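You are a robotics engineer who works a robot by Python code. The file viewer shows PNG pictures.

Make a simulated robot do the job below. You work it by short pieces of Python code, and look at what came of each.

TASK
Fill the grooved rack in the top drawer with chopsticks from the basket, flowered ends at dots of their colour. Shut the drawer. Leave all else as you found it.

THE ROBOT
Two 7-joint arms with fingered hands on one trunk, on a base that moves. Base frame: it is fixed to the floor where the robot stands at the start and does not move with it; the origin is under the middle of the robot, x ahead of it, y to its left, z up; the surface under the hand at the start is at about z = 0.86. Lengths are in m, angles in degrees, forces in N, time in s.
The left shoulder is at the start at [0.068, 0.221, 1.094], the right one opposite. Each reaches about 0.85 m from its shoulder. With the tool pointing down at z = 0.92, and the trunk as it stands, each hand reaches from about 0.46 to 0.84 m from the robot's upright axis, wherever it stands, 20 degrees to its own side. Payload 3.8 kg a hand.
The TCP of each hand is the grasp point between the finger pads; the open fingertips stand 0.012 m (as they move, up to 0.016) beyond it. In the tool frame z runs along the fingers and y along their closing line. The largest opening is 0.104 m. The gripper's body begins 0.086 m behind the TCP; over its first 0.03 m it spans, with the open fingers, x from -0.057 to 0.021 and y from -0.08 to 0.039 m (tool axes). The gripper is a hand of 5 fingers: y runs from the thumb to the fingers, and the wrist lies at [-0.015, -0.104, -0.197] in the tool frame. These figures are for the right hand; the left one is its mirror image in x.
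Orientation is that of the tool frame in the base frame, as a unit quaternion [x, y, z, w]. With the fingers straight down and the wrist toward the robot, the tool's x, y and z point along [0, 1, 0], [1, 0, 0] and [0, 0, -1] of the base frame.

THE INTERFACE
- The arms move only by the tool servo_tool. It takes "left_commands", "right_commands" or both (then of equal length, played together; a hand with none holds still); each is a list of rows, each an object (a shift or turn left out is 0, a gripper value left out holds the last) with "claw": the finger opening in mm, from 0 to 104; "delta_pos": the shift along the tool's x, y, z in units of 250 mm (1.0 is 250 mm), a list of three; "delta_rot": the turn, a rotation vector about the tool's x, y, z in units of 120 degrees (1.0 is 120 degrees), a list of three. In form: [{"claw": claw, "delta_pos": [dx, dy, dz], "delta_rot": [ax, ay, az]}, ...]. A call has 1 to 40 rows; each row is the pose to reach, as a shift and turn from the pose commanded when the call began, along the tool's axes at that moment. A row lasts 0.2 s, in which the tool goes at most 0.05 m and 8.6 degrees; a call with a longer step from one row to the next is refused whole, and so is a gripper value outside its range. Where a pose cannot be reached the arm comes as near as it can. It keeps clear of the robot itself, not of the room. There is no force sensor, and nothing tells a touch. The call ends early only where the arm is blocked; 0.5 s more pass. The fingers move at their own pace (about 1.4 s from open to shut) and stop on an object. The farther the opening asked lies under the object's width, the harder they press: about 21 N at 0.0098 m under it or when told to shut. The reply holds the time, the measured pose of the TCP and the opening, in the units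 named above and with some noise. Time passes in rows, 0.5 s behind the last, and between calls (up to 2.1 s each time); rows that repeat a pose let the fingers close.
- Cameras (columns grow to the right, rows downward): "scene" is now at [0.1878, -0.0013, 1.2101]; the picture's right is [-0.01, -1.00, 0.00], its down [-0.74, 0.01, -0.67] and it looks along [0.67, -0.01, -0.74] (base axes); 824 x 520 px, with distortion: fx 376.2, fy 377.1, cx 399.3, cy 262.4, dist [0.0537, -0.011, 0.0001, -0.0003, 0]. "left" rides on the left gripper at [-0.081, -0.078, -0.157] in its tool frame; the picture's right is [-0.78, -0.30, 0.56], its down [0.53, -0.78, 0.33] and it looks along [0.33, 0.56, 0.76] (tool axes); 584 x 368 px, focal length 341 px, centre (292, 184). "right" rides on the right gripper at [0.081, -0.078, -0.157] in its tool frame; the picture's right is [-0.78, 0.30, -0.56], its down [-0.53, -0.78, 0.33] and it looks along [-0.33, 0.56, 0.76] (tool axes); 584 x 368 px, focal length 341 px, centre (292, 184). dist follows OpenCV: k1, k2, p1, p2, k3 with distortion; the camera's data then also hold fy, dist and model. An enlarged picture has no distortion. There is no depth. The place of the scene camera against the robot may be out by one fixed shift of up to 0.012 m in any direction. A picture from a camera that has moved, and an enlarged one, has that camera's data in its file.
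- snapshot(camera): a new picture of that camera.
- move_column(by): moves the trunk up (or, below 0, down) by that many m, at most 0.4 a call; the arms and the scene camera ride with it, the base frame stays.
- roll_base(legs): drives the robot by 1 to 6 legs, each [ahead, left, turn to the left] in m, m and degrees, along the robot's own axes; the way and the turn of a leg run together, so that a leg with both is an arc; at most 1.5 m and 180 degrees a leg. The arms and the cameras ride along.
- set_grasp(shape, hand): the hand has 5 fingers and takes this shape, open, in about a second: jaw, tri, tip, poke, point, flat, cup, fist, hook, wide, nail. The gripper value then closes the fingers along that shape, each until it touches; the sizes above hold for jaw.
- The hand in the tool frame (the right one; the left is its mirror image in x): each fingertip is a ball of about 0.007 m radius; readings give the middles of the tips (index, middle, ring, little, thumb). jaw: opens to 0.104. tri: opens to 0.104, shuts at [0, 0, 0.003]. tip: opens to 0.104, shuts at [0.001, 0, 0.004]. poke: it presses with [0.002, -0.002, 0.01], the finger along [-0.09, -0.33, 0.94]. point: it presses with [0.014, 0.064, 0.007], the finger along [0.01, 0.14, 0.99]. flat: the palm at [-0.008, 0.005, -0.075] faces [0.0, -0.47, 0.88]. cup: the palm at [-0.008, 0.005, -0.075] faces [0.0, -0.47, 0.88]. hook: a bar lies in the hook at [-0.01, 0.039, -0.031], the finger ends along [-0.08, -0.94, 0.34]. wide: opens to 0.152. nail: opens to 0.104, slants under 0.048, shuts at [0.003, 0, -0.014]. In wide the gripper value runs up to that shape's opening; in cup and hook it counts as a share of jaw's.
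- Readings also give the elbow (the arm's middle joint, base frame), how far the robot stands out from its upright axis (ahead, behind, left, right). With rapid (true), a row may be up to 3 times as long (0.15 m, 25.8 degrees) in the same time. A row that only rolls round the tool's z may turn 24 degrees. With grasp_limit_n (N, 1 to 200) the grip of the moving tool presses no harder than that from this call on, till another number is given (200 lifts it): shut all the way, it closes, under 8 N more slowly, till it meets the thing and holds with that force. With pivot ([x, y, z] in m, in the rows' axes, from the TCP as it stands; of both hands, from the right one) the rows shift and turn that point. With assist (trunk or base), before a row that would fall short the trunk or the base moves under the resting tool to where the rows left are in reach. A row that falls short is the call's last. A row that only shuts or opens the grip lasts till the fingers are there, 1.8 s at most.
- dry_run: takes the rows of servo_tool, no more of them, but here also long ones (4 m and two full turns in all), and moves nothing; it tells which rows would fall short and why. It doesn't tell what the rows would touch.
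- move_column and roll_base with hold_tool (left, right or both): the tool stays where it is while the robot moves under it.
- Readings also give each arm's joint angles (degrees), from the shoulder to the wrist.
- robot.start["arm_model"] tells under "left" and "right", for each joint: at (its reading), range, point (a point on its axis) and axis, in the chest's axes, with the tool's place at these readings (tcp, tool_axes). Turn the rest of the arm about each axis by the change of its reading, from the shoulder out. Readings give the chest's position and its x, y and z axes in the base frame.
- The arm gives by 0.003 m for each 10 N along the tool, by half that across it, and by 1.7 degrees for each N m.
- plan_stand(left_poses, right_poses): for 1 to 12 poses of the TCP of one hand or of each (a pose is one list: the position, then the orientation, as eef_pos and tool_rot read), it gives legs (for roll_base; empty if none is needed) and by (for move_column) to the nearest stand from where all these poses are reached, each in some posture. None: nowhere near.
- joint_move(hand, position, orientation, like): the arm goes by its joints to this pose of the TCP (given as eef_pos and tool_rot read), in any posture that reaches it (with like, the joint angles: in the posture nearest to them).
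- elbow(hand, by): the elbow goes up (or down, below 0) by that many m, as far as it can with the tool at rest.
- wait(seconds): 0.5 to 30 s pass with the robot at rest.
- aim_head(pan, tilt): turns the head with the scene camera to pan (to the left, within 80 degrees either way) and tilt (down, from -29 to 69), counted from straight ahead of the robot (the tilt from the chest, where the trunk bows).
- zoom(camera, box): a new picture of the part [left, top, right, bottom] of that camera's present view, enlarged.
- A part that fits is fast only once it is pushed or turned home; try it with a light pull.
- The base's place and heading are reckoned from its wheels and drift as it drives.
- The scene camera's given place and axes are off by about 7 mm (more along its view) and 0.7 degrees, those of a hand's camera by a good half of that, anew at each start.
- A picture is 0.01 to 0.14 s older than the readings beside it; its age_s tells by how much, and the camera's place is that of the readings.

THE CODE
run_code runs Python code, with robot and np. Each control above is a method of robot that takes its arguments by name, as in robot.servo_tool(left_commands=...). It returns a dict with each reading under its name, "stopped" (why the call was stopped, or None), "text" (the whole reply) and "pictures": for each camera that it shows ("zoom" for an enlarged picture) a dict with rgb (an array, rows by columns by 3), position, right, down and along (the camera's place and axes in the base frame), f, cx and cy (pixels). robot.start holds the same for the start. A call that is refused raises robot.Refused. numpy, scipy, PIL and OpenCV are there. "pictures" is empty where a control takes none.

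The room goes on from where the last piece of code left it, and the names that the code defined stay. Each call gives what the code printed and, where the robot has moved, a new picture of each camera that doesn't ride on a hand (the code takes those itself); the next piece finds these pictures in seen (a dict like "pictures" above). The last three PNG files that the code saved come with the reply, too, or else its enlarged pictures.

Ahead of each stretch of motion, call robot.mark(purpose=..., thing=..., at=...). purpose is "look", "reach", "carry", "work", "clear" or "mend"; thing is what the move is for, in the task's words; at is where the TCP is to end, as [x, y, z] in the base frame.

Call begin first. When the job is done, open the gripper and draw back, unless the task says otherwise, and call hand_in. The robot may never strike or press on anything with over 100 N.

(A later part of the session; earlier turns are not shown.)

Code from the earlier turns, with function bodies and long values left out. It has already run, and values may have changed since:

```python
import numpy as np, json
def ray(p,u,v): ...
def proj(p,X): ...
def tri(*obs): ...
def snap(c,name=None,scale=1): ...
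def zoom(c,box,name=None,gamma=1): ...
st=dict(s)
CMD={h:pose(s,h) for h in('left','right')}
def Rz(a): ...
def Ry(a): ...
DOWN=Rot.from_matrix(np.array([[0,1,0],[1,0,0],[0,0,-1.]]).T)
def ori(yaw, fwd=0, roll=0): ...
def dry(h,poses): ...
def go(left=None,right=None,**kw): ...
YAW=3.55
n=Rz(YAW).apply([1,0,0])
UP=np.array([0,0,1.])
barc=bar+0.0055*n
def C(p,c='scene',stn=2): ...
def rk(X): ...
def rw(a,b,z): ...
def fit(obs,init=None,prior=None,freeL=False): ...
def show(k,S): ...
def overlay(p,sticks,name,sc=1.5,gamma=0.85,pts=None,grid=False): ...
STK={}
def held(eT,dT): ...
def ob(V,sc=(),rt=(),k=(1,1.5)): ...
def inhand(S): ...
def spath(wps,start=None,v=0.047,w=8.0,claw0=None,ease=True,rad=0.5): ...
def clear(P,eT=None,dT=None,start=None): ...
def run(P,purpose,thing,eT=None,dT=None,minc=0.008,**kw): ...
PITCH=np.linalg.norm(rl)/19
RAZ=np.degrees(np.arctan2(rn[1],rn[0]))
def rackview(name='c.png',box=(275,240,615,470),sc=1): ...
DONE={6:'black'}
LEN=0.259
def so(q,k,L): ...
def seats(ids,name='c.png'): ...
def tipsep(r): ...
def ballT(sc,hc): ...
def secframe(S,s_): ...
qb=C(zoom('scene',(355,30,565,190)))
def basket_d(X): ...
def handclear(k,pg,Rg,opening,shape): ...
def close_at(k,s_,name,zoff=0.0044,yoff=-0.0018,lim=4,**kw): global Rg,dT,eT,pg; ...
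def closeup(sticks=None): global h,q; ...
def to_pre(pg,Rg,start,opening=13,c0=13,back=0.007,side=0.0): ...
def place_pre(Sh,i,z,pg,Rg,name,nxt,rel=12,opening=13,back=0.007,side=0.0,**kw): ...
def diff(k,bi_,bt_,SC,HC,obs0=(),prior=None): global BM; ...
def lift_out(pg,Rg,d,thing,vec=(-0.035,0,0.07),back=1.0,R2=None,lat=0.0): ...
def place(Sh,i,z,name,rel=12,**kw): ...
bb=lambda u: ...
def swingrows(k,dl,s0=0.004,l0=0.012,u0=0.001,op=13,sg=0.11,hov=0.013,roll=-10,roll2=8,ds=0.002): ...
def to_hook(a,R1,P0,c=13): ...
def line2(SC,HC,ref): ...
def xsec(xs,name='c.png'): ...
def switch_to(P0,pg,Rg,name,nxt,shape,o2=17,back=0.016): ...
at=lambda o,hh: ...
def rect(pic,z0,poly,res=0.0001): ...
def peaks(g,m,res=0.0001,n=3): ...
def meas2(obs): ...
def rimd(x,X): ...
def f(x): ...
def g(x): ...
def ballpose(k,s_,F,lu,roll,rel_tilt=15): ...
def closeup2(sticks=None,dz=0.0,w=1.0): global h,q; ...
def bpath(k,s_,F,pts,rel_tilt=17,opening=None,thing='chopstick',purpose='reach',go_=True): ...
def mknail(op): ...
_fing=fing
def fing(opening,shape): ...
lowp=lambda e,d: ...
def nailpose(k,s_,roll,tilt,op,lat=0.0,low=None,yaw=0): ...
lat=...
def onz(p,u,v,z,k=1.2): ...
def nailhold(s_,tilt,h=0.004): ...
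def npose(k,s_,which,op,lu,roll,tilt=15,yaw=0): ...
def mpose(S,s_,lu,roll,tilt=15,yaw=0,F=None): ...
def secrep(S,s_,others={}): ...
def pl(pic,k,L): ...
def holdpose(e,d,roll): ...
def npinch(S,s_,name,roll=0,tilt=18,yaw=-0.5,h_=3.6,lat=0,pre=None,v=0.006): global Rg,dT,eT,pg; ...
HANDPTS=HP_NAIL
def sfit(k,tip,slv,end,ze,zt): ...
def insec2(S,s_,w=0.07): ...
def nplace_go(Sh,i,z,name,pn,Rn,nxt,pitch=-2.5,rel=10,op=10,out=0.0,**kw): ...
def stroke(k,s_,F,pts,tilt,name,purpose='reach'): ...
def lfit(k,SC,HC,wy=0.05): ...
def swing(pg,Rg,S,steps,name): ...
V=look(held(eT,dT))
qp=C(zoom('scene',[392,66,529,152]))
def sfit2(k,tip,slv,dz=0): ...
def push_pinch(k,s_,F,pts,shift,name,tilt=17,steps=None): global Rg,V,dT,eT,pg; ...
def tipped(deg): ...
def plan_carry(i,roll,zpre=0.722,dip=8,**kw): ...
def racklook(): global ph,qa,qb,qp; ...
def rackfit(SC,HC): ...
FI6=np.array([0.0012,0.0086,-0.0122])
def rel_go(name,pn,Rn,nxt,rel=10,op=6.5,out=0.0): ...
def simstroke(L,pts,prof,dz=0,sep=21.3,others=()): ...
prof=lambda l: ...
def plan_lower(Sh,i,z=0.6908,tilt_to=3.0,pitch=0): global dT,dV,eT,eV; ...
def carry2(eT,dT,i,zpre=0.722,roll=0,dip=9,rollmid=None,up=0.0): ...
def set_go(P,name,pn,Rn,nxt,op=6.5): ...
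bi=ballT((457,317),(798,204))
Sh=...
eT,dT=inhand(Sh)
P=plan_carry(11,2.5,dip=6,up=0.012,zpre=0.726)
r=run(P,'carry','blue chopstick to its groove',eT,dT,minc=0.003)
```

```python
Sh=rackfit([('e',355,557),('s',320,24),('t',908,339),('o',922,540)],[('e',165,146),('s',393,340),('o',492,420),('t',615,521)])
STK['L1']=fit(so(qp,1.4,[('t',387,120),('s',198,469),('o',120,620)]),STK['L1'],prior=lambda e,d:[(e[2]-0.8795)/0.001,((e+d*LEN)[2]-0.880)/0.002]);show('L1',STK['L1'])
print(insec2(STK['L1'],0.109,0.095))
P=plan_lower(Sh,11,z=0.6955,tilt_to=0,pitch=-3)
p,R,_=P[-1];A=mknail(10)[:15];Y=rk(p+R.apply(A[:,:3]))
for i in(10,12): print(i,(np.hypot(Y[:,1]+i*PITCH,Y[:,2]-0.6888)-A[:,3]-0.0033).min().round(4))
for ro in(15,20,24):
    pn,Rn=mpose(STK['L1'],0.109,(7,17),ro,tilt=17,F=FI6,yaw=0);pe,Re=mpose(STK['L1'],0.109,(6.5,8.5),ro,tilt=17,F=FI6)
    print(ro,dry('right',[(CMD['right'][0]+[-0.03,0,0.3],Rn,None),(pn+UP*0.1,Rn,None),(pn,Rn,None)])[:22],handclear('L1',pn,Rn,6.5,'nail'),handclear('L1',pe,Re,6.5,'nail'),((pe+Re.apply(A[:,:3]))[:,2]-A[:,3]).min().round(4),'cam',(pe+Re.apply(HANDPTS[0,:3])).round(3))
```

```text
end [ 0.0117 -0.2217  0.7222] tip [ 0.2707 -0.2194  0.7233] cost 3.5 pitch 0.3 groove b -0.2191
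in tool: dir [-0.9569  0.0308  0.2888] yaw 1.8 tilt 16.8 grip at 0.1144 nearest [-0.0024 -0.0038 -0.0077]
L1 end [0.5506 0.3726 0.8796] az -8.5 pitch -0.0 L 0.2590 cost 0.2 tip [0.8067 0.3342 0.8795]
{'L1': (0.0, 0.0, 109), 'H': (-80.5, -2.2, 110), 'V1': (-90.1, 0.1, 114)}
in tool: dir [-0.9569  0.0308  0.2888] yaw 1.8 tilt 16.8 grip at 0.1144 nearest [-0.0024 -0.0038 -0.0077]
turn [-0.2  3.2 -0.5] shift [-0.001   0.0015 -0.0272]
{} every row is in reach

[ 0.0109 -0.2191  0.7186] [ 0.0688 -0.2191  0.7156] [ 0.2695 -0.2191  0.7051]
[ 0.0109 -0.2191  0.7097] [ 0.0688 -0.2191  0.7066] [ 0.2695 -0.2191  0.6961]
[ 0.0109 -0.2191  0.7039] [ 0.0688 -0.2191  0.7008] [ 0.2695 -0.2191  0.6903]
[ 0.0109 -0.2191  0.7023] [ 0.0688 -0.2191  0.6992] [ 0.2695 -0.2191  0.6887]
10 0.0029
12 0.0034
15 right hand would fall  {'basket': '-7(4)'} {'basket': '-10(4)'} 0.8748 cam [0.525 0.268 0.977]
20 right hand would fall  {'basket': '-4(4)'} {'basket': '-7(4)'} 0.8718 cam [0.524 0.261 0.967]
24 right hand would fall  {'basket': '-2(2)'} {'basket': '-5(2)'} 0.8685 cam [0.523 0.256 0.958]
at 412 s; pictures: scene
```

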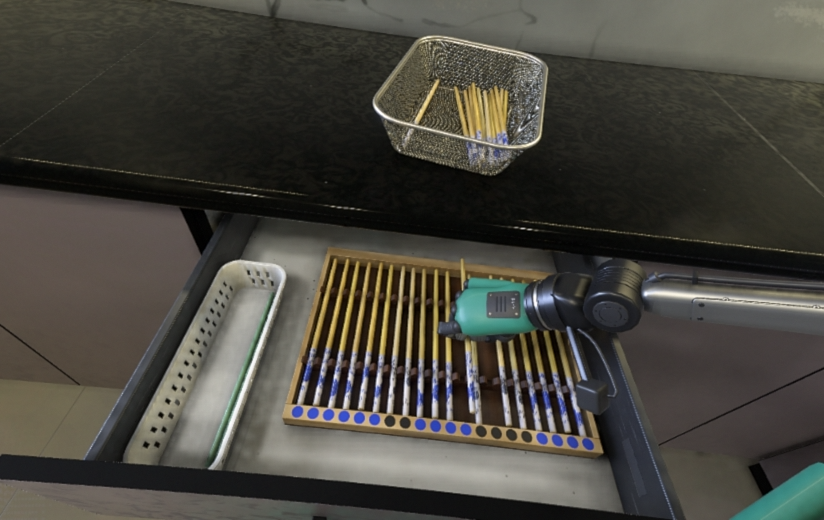

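```python
FIw=_fing(52,'tip')[0,:3];FTw=_fing(52,'tip')[5,:3];print(FIw,FTw)
for ro in(0,-4):
  for lu in((10.5,18),(10.5,3)):
    pn,Rn=mpose(STK['L1'],0.109,lu,ro,tilt=17,F=FIw,yaw=0);print(ro,lu,pn,handclear('L1',pn,Rn,52,'tip'),(basket_d((pn+Rn.apply([0.002,0.047,-0.04]))[None])-0.008).round(4))
pn,Rn=mpose(STK['L1'],0.109,(10,20),0,tilt=17,F=FIw,yaw=0)
P=[(p-UP*0.0006,R,c) for p,R,c in P];p,R,_=P[-1];P0=[(p+UP*0.007,R,10),(p+UP*0.022,R,10)]
PP=P+P0+to_pre(pn,Rn,P0[-1][:2],52,10,0.0,0.0);print(len(PP),dry('right',PP)[:60],clear(PP),[round(c) for p,R,c in PP])
```

```text
[0.     0.031  0.0035] [ 0.     -0.0346  0.0035]
0 (10.5, 18) [0.6544 0.3363 0.9009] {'basket': '3(2)'} [0.002]
0 (10.5, 3) [0.6544 0.3363 0.8859] {'basket': '-2(2)'} [-0.0031]
-4 (10.5, 18) [0.6544 0.3366 0.9031] {'basket': '2(2)'} [-0.0011]
-4 (10.5, 3) [0.6544 0.3366 0.8881] {'basket': '-3(2)'} [-0.0061]
23 every row is in reach
right fingertips at the last pose, as  {} [0, 0, 0, 0, 10, 10, 10, 23, 39, 51, 52, 52, 52, 52, 52, 52, 52, 52, 52, 52, 52, 52, 52]
at 412 s; pictures: scene
```

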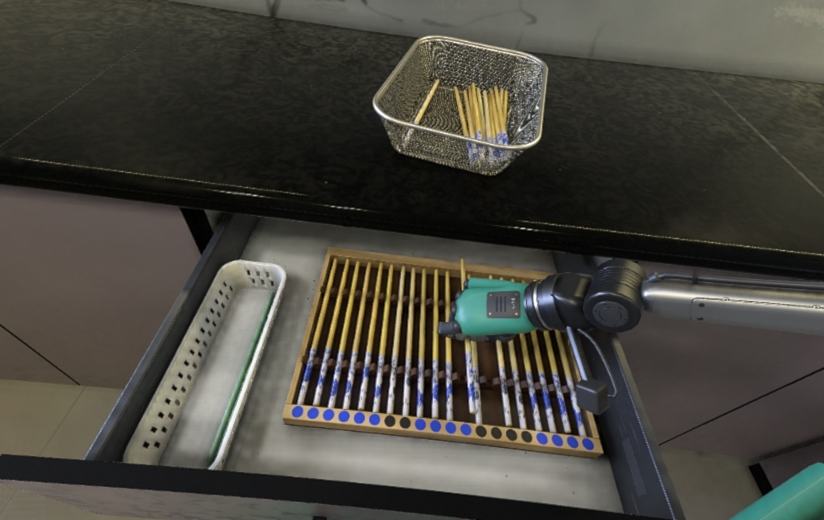

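```python
pn,Rn=mpose(STK['L1'],0.109,(8,21),2,tilt=17,F=FIw,yaw=0)
r=set_go(P,'blue chopstick',pn,Rn,'last black chopstick',op=52);print(r['right_fingertips'])
p,R=CMD['right'];c_=p+R.apply(FIw)
ps=C(snap('scene'));u_,v_=proj(ps,c_)[0];q=C(zoom('scene',[u_-30,v_-24,u_+39,v_+20]));overlay(q,{'':STK['L1']},'a.png',1.3)
ph=C(snap('right'),'right');u_,v_=proj(ph,c_)[0];h=C(zoom('right',[u_-110,v_-40,u_+50,v_+61]),'right');overlay(h,{'':STK['L1']},'b.png',2);seats([10,11,12])
```

```text
right at [0.3483 0.2356 0.6873] err [ 0.0002 -0.0018 -0.0005] rot err [-0.32 -0.24  0.24] gap 0.011 q [95.4, 91.6, -125.4, 123.0, 76.3, -15.2, -36.9] elbow [0.2073, -0.1138, 1.0721]
t 414.1 stopped None
19 rows {} every row is in reach
right at [0.6543 0.3322 0.903 ] err [ 0.0003 -0.0015  0.0002] rot err [ 0.05 -0.06  0.23] gap 0.0524 q [102.2, 53.4, -90.6, 62.2, 108.7, -51.4, -54.0] elbow [0.3247, 0.0439, 1.0926]
t 418.4 stopped None
[[-0.0003, 0.0326, -0.0104], [-0.009, -0.0039, -0.048], [-0.0246, -0.0076, -0.0558], [-0.0366, -0.0087, -0.062], [-0.0005, -0.0333, -0.0125]]
at 418 s; pictures: scene, a.png, b.png, c.png
```

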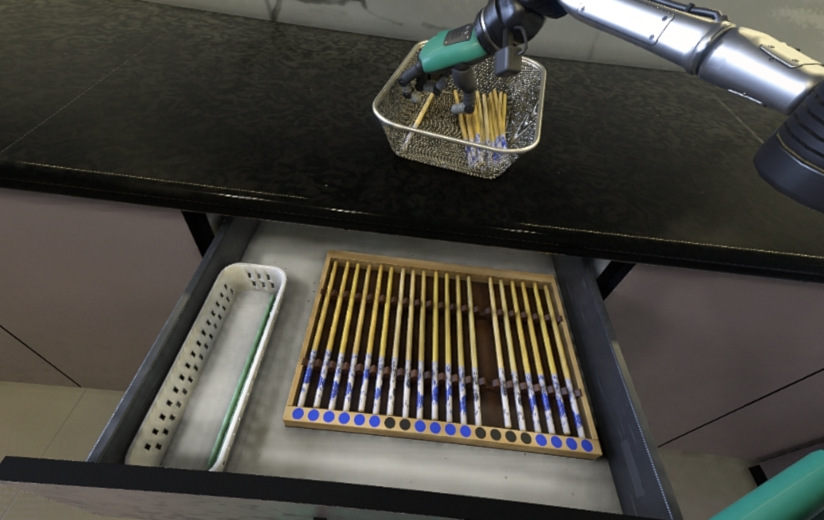

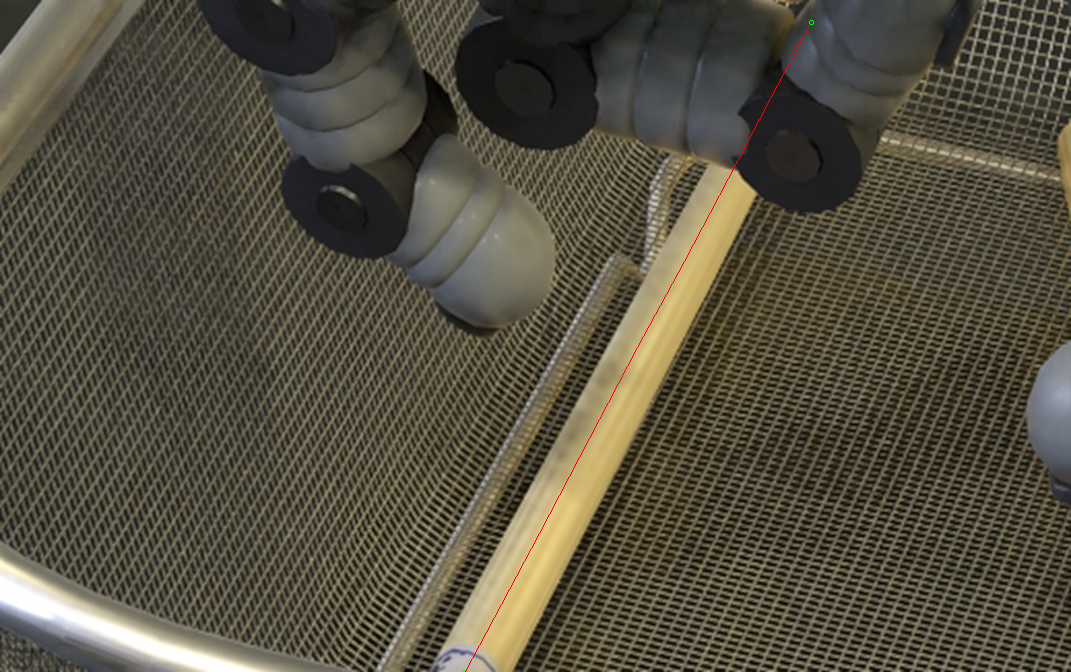

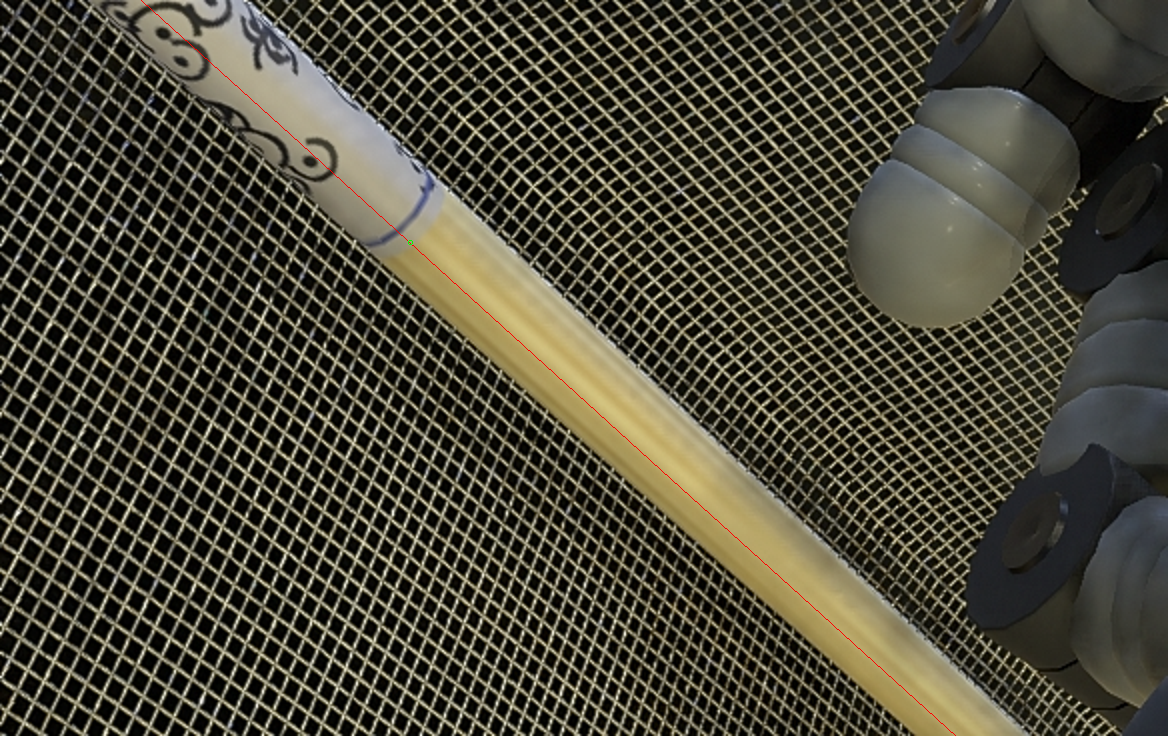

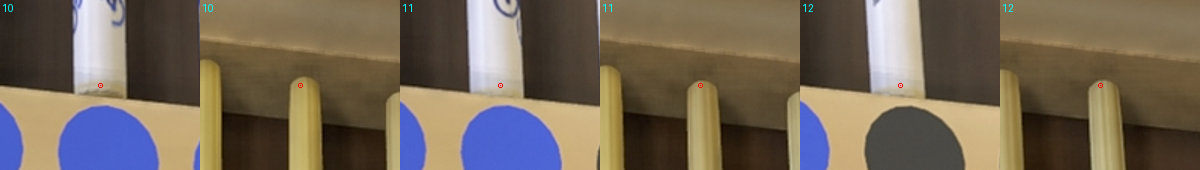

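```python
DONE[11]='blue'
bi=ballT((493,266),(936,241))
lfit('L1',[(724,190),(598,425),(470,660,'s')],[(165,5),(408,218,'s'),(700,478),(970,722)])
X0,l,u=secframe(STK['L1'],0.109);p,R=CMD['right'];print('idx',(p+R.apply(bi)-X0)@l,(p+R.apply(bi)-X0)@u,(p+R.apply(bi)-STK['L1']['e'])@STK['L1']['d'])
def onzs(uv,z): o,w=ray(q,(uv[0]+.5)/1.3-.5,(uv[1]+.5)/1.3-.5);X=o+w*(z-o[2])/w[2];return np.round([(X-X0)@l,X[2]-X0[2],(X-X0)@STK['L1']['d']],4)
print('wire',onzs((500,470),0.8625),onzs((600,285),0.8625),'rim',onzs((45,70),0.939))
xt=R.apply([1.,0,0])
for uv in((343,207),(266,15)):
    o,w=ray(q,(uv[0]+.5)/1.3-.5,(uv[1]+.5)/1.3-.5);X=o+w*(((p+R.apply(bi))@xt+0.007-o@xt)/(w@xt));print('joint - ball',R.inv().apply(X-p)-bi)
snap('right','b.png',1.5);qq=rackview('a.png',box=(365,45,502,131),sc=1.3)
```

```text
[0.6553 0.3641 0.9154] [0.0013, 0.0013] tool [-0.0003  0.0307 -0.012 ]
L1 end [0.5465 0.3717 0.8836] az -8.5 pitch 0.3 L 0.2590 cost 1.5 tip [0.8027 0.3332 0.8848]
idx 0.008670000005572753 0.03130914288676641 0.10878729729300043
wire [ 0.0153 -0.0216  0.0571] [ 0.0155 -0.0216  0.1078] rim [ 0.0494  0.0549 -0.0324]
joint - ball [ 0.007   0.0144 -0.0074]
joint - ball [ 0.007   0.0238 -0.0284]
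at 418 s; pictures: b.png, a.png
```

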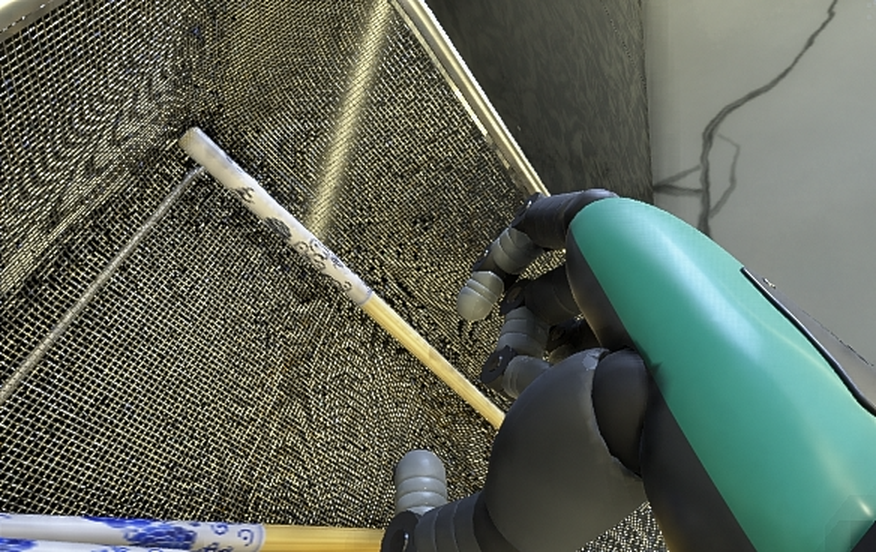

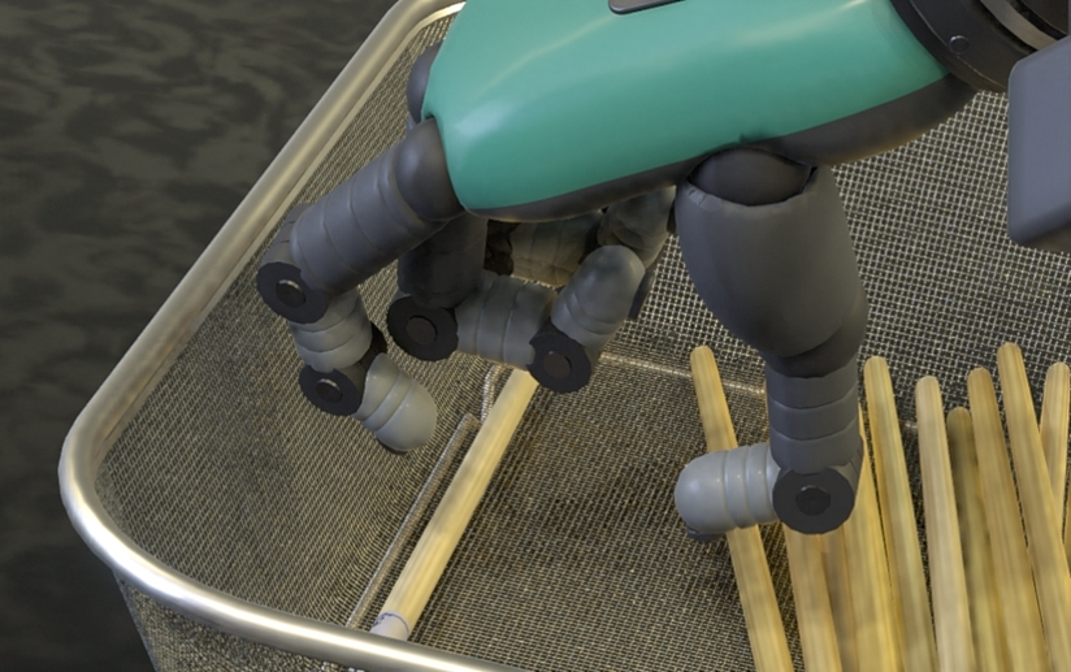

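```python
pts=[(8.3,21,3,None),(8.3,12,3,None),(8.3,6.8,3,None),(8.3,5.6,3,44),(8.3,4.5,2.5,35),(8.3,3.4,2,26),(8.3,2.3,1.5,17),(8.3,1.4,1,10),(8.3,1.0,1,6.5)]
r=stroke('L1',0.1085,bi,pts,17,'black chopstick in the basket')
closeup2({k:STK[k] for k in['L1']},dz=0.008,w=1.3)
```

```text
right at [0.6536 0.333  0.873 ] err [-0.0002 -0.0002 -0.    ] rot err [-0.21  0.04  0.29] gap 0.0067 q [99.0, 52.9, -90.5, 62.0, 107.7, -49.0, -54.6] elbow [0.3238, 0.0446, 1.0815]
t 421.5 stopped None
sep 0.0196 [0.0041, 0.008, -0.0154] [0.0028, -0.0115, -0.0167]
at 422 s; pictures: scene, a.png, b.png
```

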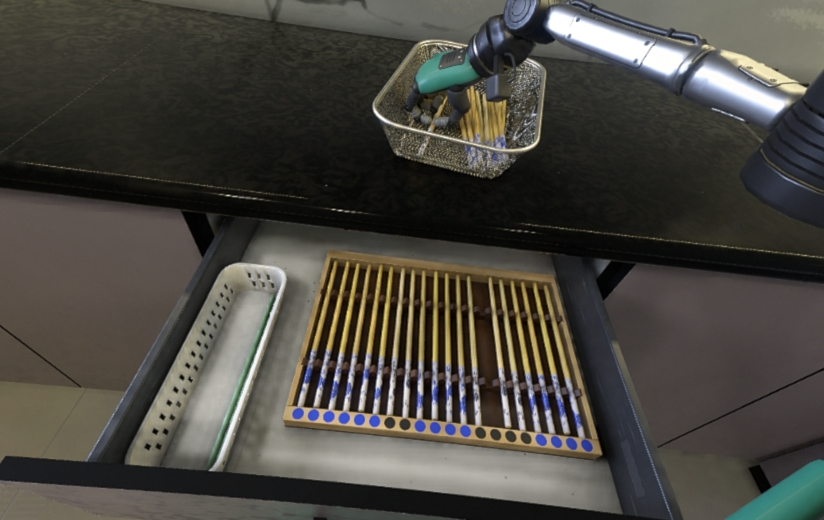

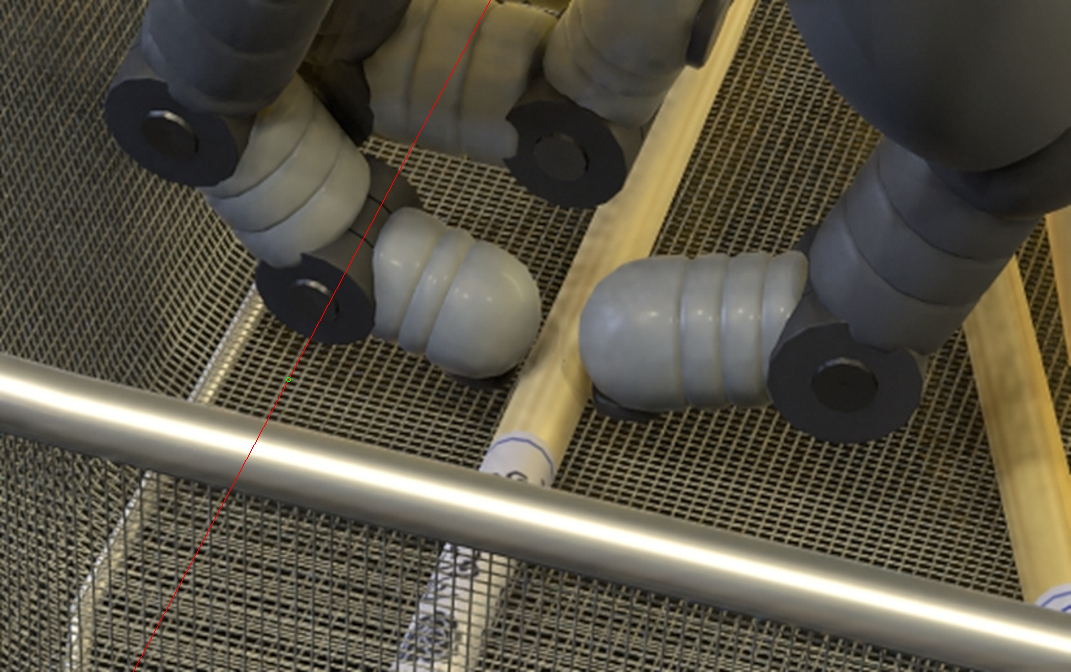

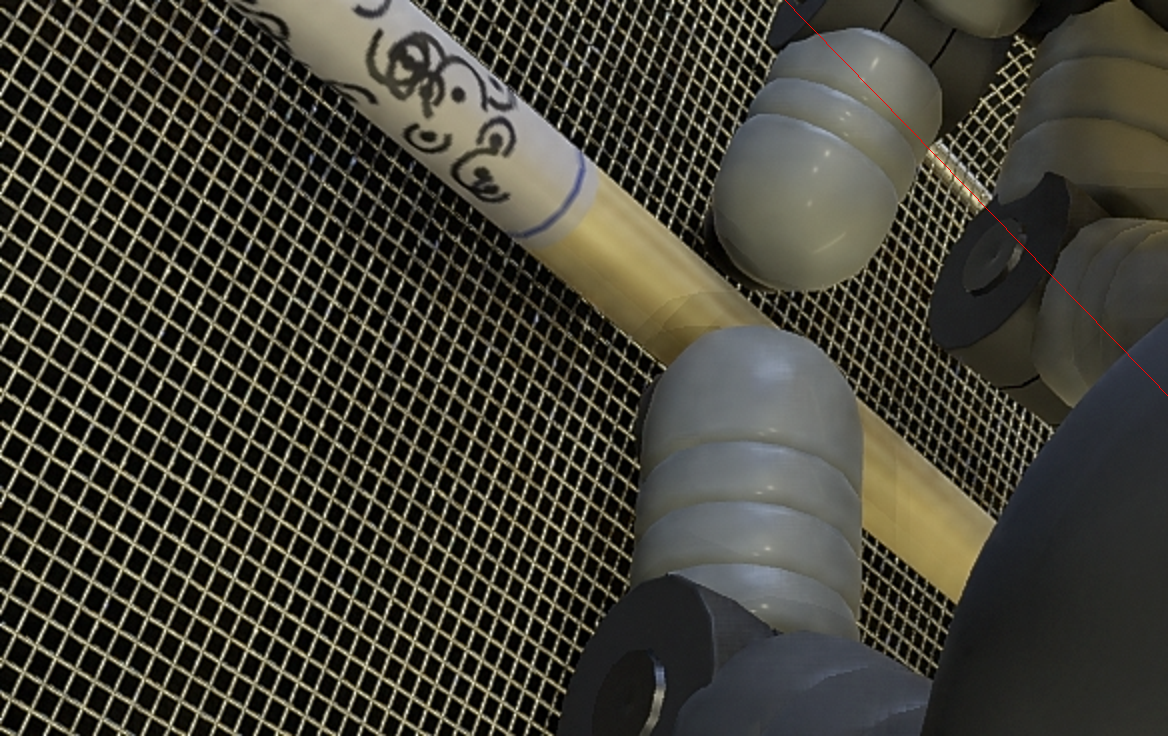

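```python
bi=ballT((478,309),(803,201));bt=ballT((650,334),(752,436));BM=(bi+bt)/2
lfit('L1',[(672,140),(622,240),(523,447,'s'),(440,640)],[(322,5),(560,208,'s'),(690,315),(930,525)],wy=0.1)
secrep(STK['L1'],0.109,{k:STK[k] for k in['H','V1']});inhand(STK['L1'])
```

```text
[0.6485 0.3407 0.8863] [0.0006, 0.0006] tool [ 0.0022  0.0069 -0.0144]
[0.6472 0.3219 0.8871] [0.0005, 0.0005] tool [ 0.0004 -0.0119 -0.015 ]
L1 end [0.545  0.3452 0.8808] az -8.4 pitch 0.3 L 0.2590 cost 0.8 tip [0.8012 0.3074 0.8822]
{'idx': (10.7, 4.9, 103), 'th': (-8.1, 5.7, 105), 'H': (-53.2, -4.1, 109), 'V1': (-62.8, -1.7, 109)}
in tool: dir [-0.9566  0.0025  0.2914] yaw 0.2 tilt 16.9 grip at 0.1093 nearest [-0.0025 -0.0038 -0.008 ]
at 422 s; pictures: none, as the robot has not moved
```

```python
r=push_pinch('L1',0.1088,BM,[(0.3,5.3,1,-0.3),(0.2,3.7,1,0)],0,'black chopstick in the basket')
```

```text
right at [0.658  0.3317 0.87  ] err [-0.0006  0.0003 -0.0015] rot err [-0.2   0.1   0.15] gap 0.0046 q [98.4, 52.2, -89.9, 60.1, 108.4, -49.2, -56.2] elbow [0.3267, 0.0467, 1.0794]
t 423.6 stopped None
sep 0.0187 [0.0036, 0.0084, -0.0142] [0.0031, -0.0102, -0.0158]
right at [0.6386 0.3349 0.9482] err [ 0.0009  0.0003 -0.0009] rot err [-0.05 -0.25  0.03] gap 0.0042 q [106.2, 52.1, -88.4, 59.7, 111.1, -61.5, -54.8] elbow [0.3253, 0.0506, 1.1084]
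t 425.3 stopped None
sep 0.0187 [0.0036, 0.0084, -0.0142] [0.0031, -0.0102, -0.0158]
at 425 s; pictures: scene, a.png, b.png
```

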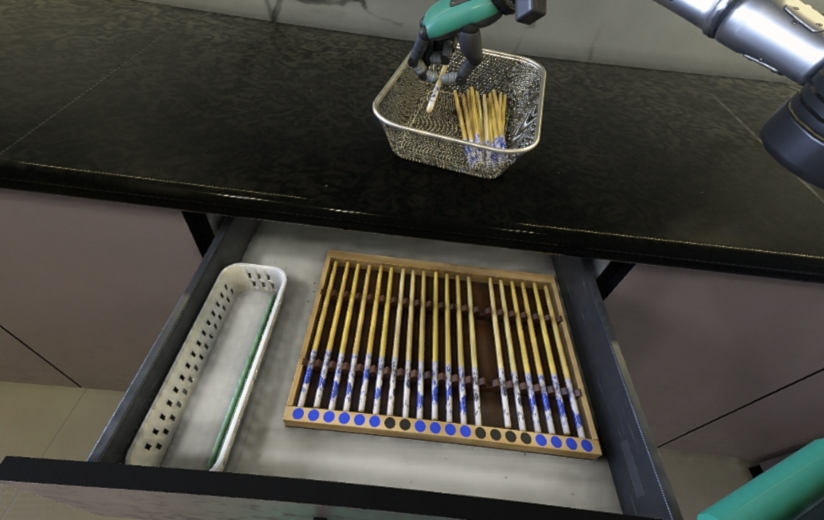

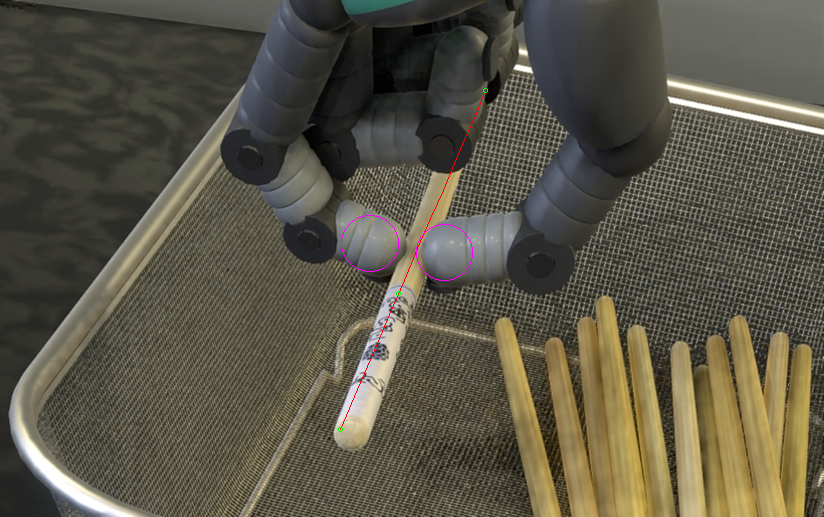

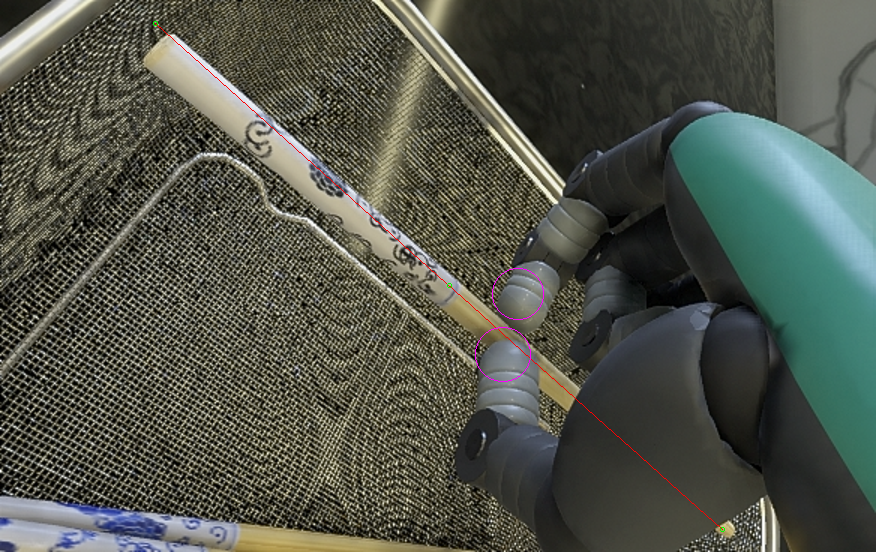

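```python
Sh=fit(ob(V,[('e',351,433),('s',400,292),('o',444,182)],[('e',160,49),('s',452,297),('o',566,397),('t',730,531)]),held(eT,dT));show('L1',Sh);eT,dT=inhand(Sh)
GI=13;P=plan_carry(13,2.5,dip=4,up=0.02,zpre=0.728);STK.pop('L1')
r=run(P,'carry','black chopstick to its groove',eT,dT,minc=0.003);print(tipsep(r))
```

```text
L1 end [0.5284 0.3405 0.9635] az -4.8 pitch -3.1 L 0.2590 cost 4.7 tip [0.7861 0.3189 0.9497]
in tool: dir [-0.9617  0.0107  0.2737] yaw 0.6 tilt 15.9 grip at 0.11 nearest [-0.0024 -0.0031 -0.0083]
18 {'stick-counter': 0.03, 'stick-rim': 0.021} every row is in reach

tilt 8 {'stick-counter': 0.022, 'stick-front': 0.032, 'stick-rim': 0.033}
tilt 24 {'stick-counter': 0.035, 'stick-rim': 0.039}
18 rows {'stick-counter': 0.03, 'stick-rim': 0.021} every row is in reach
right at [0.3454 0.1958 0.7172] err [-0.0014 -0.001  -0.0023] rot err [-0.06  0.14  0.11] gap 0.0042 q [102.5, 105.1, -127.4, 126.7, 93.4, -22.9, -61.4] elbow [0.1446, -0.1467, 1.0749]
t 429.5 stopped None
0.018675384868858794
at 430 s; pictures: scene
```

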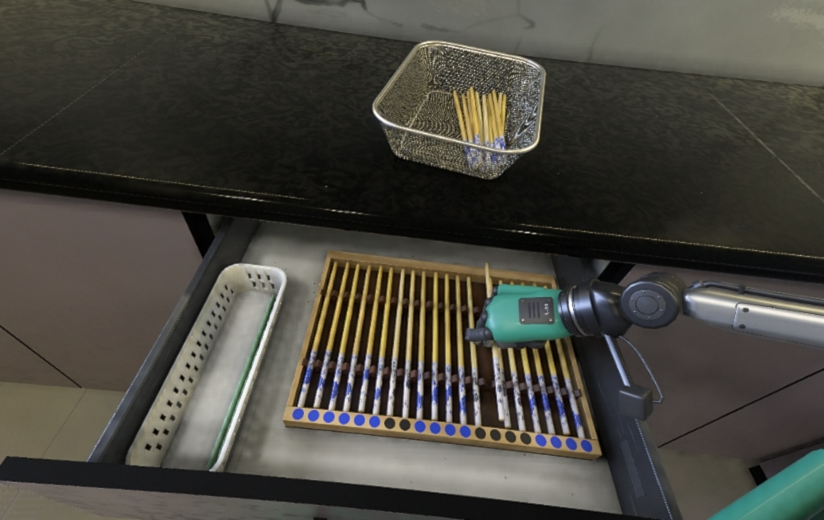

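```python
racklook()
```

```text
at 430 s; pictures: a.png, b.png, c.png
```

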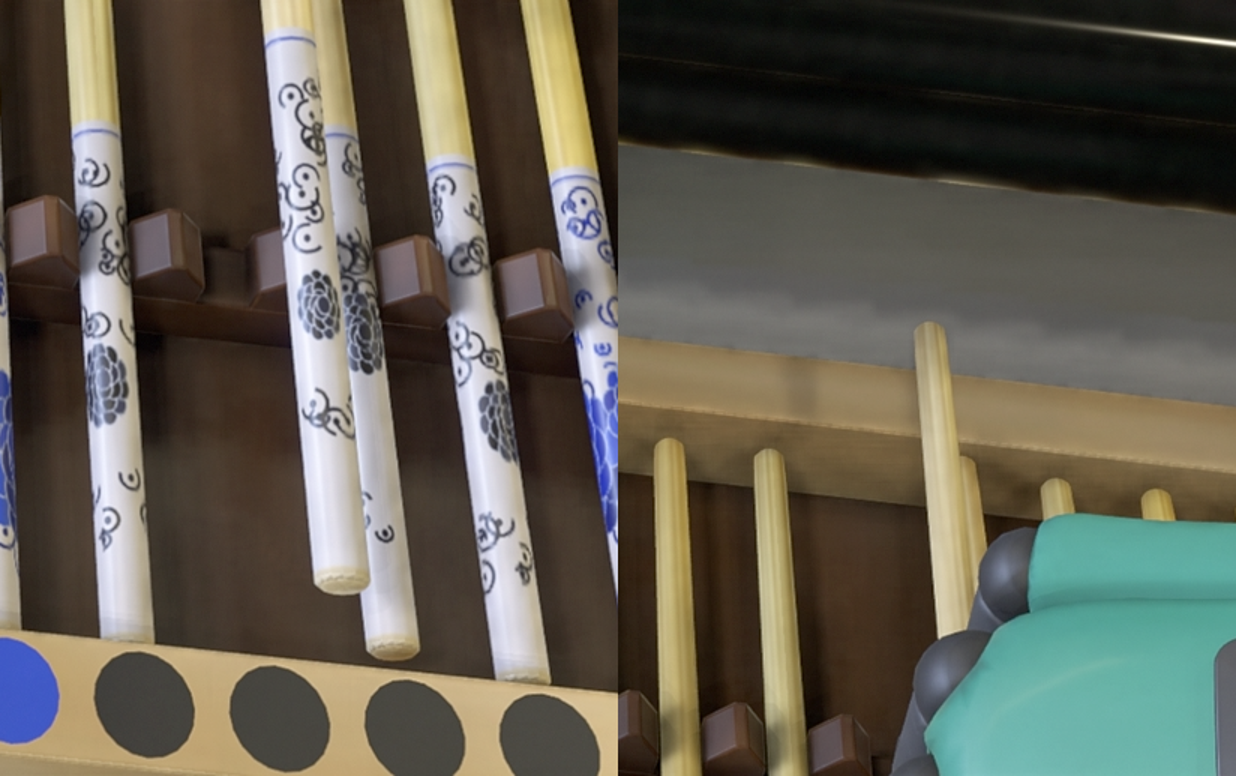

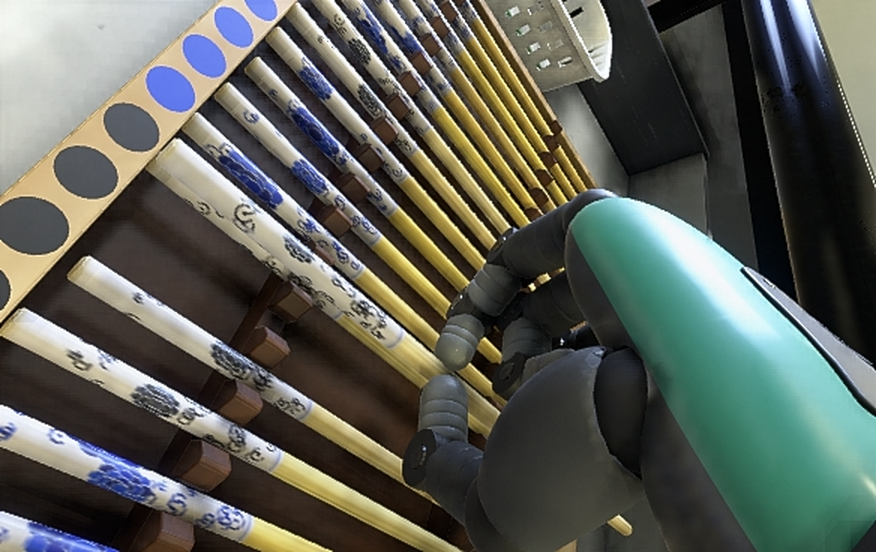

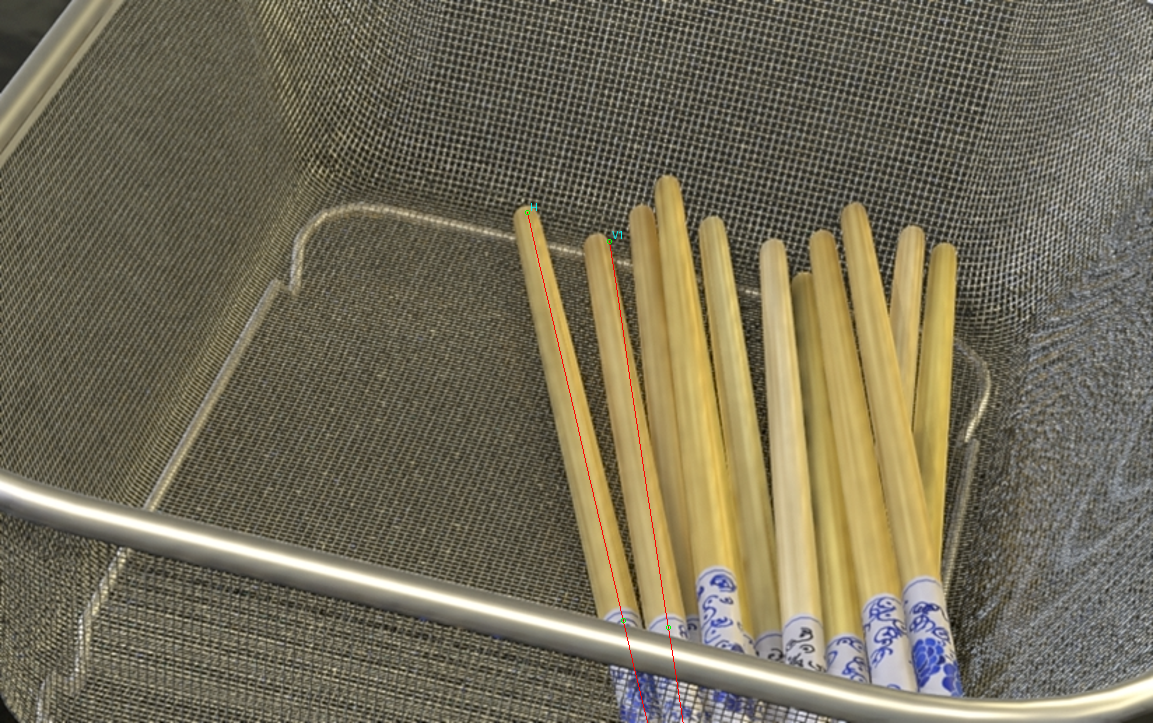

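```python
Sh=rackfit([('e',341,581),('s',290,36),('t',930,331),('o',955,620)],[('e',169,151),('s',396,341),('t',626,527)])
def sc_(u,v): u=(u+.5)/1.5-.5;v=(v+.5)/1.5-.5;return (qa,u+206,v) if u<412 else (qb,u-412+206,v)
for i,a_,b_ in((14,(392,645),(80,268)),(15,(523,673),(12,322))):
    X,e=tri(sc_(*a_),(ph,(b_[0]+.5)/1.5-.5,(b_[1]+.5)/1.5-.5));print(i,rk(X),e,-i*PITCH)
PL=plan_lower(Sh,13,z=0.695,tilt_to=0,pitch=-3)
print(barc,n,lat,rk(barc)); print(st['text'][-1500:])
```

```text
end [ 0.0083 -0.2594  0.7253] tip [ 0.2672 -0.26    0.7313] cost 1.9 pitch 1.3 groove b -0.2589
in tool: dir [-0.9678  0.0094  0.2515] yaw 0.6 tilt 14.6 grip at 0.1123 nearest [-0.0022 -0.0039 -0.0083]
14 [ 0.015  -0.2794  0.6862] [0.0002, 0.0002] -0.2787966601250076
15 [ 0.0122 -0.2991  0.6867] [0.0004, 0.0004] -0.2987107072767939
in tool: dir [-0.9678  0.0094  0.2515] yaw 0.6 tilt 14.6 grip at 0.1123 nearest [-0.0022 -0.0039 -0.0083]
turn [-0.3  4.3  0.1] shift [ 0.0024  0.0008 -0.0333]
{} every row is in reach

[ 0.0109 -0.2589  0.7216] [ 0.0688 -0.2589  0.7186] [ 0.2695 -0.2589  0.7081]
[ 0.0109 -0.2589  0.7107] [ 0.0688 -0.2589  0.7077] [ 0.2695 -0.2589  0.6972]
[ 0.0109 -0.2589  0.7037] [ 0.0688 -0.2589  0.7007] [ 0.2695 -0.2589  0.6901]
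[ 0.0109 -0.2589  0.7018] [ 0.0688 -0.2589  0.6987] [ 0.2695 -0.2589  0.6882]
[0.4186 0.3314 0.7462] [0.9981 0.0619 0.    ] 0.002 [ 0.2011 -0.1257  0.7462]
clock: 429.5
left_eef_pos: [-0.0921, 0.6983, 0.7773]
left_tool_rot: [0.466, 0.816, 0.296, 0.168]
left_finger_gap: 0.0488
left_shape: jaw
left_fingertips: [[-0.0063, 0.0327, 0.0037], [0.011, 0.032, 0.0046], [0.0274, 0.0312, -0.0005], [0.0421, 0.0343, -0.0132], [-0.0007, -0.0332, 0.0036]]
left_joint angles: [-46.5, 115.0, -46.4, 140.3, 102.0, 102.4, -31.1]
left_elbow: [-0.2407, 0.7935, 1.1314]
right_eef_pos: [0.3454, 0.1958, 0.7172]
right_tool_rot: [-0.025, 0.99, 0.025, 0.136]
right_finger_gap: 0.0042
right_shape: nail
right_fingertips: [[0.0036, 0.0084, -0.0142], [-0.0077, -0.0029, -0.0567], [-0.025, -0.0053, -0.0639], [-0.037, -0.0056, -0.0695], [0.0031, -0.0102, -0.0158]]
right_joint angles: [102.5, 105.1, -127.4, 126.7, 93.4, -22.9, -61.4]
right_elbow: [0.1446, -0.1467, 1.0749]
right joints allow a turn about the tool's z of: [10.0, -200.0]
trunk travel left (down, up): [-0.176, 0.281]
robot x, y, heading: [-0.129, 0.2808, 30.8]
stands out: [0.406, 0.361, 0.57, 0.578]
chest position: [-0.1049, 0.2976, 1.1013]
chest axes: [[0.8407, 0.5017, -0.2037], [-0.5124, 0.8587, 0.0], [0.175, 0.1044, 0.979]]
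head pan, tilt: [-24.0, 37.0]
at 430 s; pictures: scene
```

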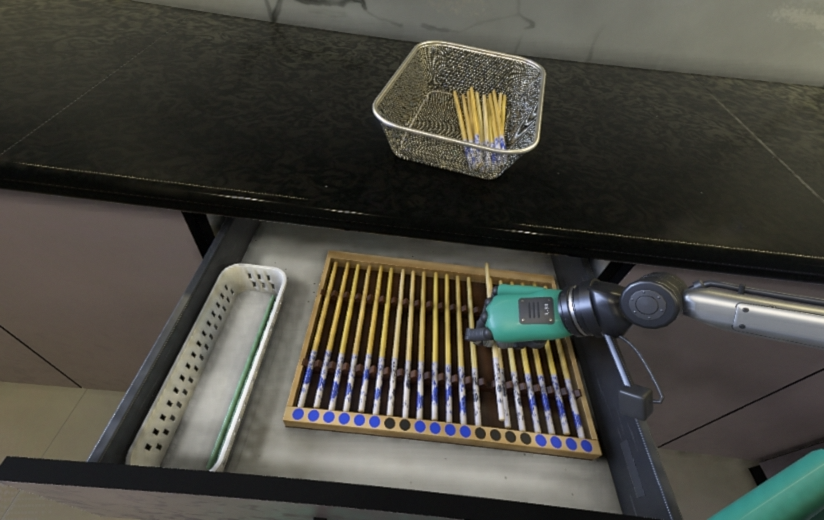

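```python
def pz(p,R): return [float(v) for v in np.r_[p,R.as_quat()]]
for b,fw,yw in((-0.2,60,0),(-0.3,60,0),(-0.4,60,0),(-0.3,45,15),(-0.4,45,20)):
    R=ori(YAW+yw,fw);Ps=[pz(rw(a,b,0.785),R) for a in(-0.15,0.05,0.23)]
    r=robot.plan_stand(right_poses=Ps);print('R',b,fw,yw,r['text'][:200].replace('\n',' | '))
for b,fw,yw in((-0.1257,55,0),(0.0,55,0),(0.12,55,-15),(0.15,45,-30)):
    R=ori(YAW+yw,fw);Ps=[pz(rw(a,b,0.746 if b<-0.1 else 0.785),R) for a in(-0.17,0.05,0.21)]
    r=robot.plan_stand(left_poses=Ps);print('L',b,fw,yw,r['text'][:200].replace('\n',' | '))
```

```text
R -0.2 60 0 legs: [[0.0, 0.15, 0.0]] | by: 0.0
R -0.3 60 0 legs: [[0.0, 0.075, 0.0]] | by: 0.0
R -0.4 60 0 legs: [] | by: 0.1
R -0.3 45 15 legs: [] | by: 0.0
R -0.4 45 20 legs: [] | by: 0.0
L -0.1257 55 0 legs: [[-0.075, -0.15, 0.0]] | by: 0.0
L 0.0 55 0 legs: [[-0.075, -0.075, 0.0]] | by: 0.0
L 0.12 55 -15 legs: [] | by: 0.0
L 0.15 45 -30 legs: [[0.0, 0.0, -15.0]] | by: 0.0
at 430 s; pictures: scene
```

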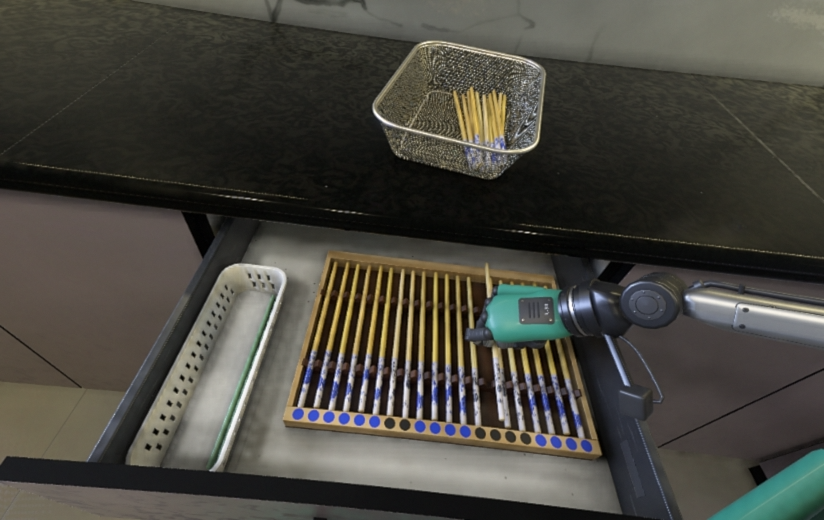

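```python
p,R,_=PL[-1];P0=[(p+UP*0.007,R,10),(p+UP*0.022,R,10)]
Rend=Rz(RAZ+4)*Ry(-12)*Rz(90)*DOWN
PR=P0+spath([(p+UP*0.055,R,14,0.035),(rw(0.10,-0.33,0.86),R,60),(rw(0.085,-0.47,0.90),Rend,90)],start=P0[-1][:2],claw0=10)
print(clear(PL+PR),dry('right',PL+PR)[:60])
robot.mark(purpose='carry',thing='black chopstick into its groove',at=[float(v) for v in p])
r=go(right=PL+[(p,R,10)])
r=run(PR,'clear','black chopstick',minc=0.003)
qq=rackview('a.png',box=(275,240,615,470),sc=1.4);seats([12,13,14],'b.png');snap('left','c.png',1.5)
```

```text
{} every row is in reach
right fingertips at the last pose, as 
right at [0.3483 0.196  0.6866] err [-0.0003 -0.0016 -0.0009] rot err [-0.35 -0.14  0.02] gap 0.0109 q [100.2, 97.6, -129.9, 120.1, 102.9, -19.5, -66.8] elbow [0.1777, -0.1343, 1.0758]
t 431.6 stopped None
10 rows {} every row is in reach
right at [ 0.3241 -0.0184  0.9014] err [-0.0011  0.0013  0.0014] rot err [ 0.02 -0.08 -0.24] gap 0.0868 q [105.9, 138.0, -90.8, 118.4, 124.9, -80.9, -92.2] elbow [-0.0158, -0.1598, 1.0804]
t 434.1 stopped None
at 434 s; pictures: scene, a.png, b.png, c.png
```

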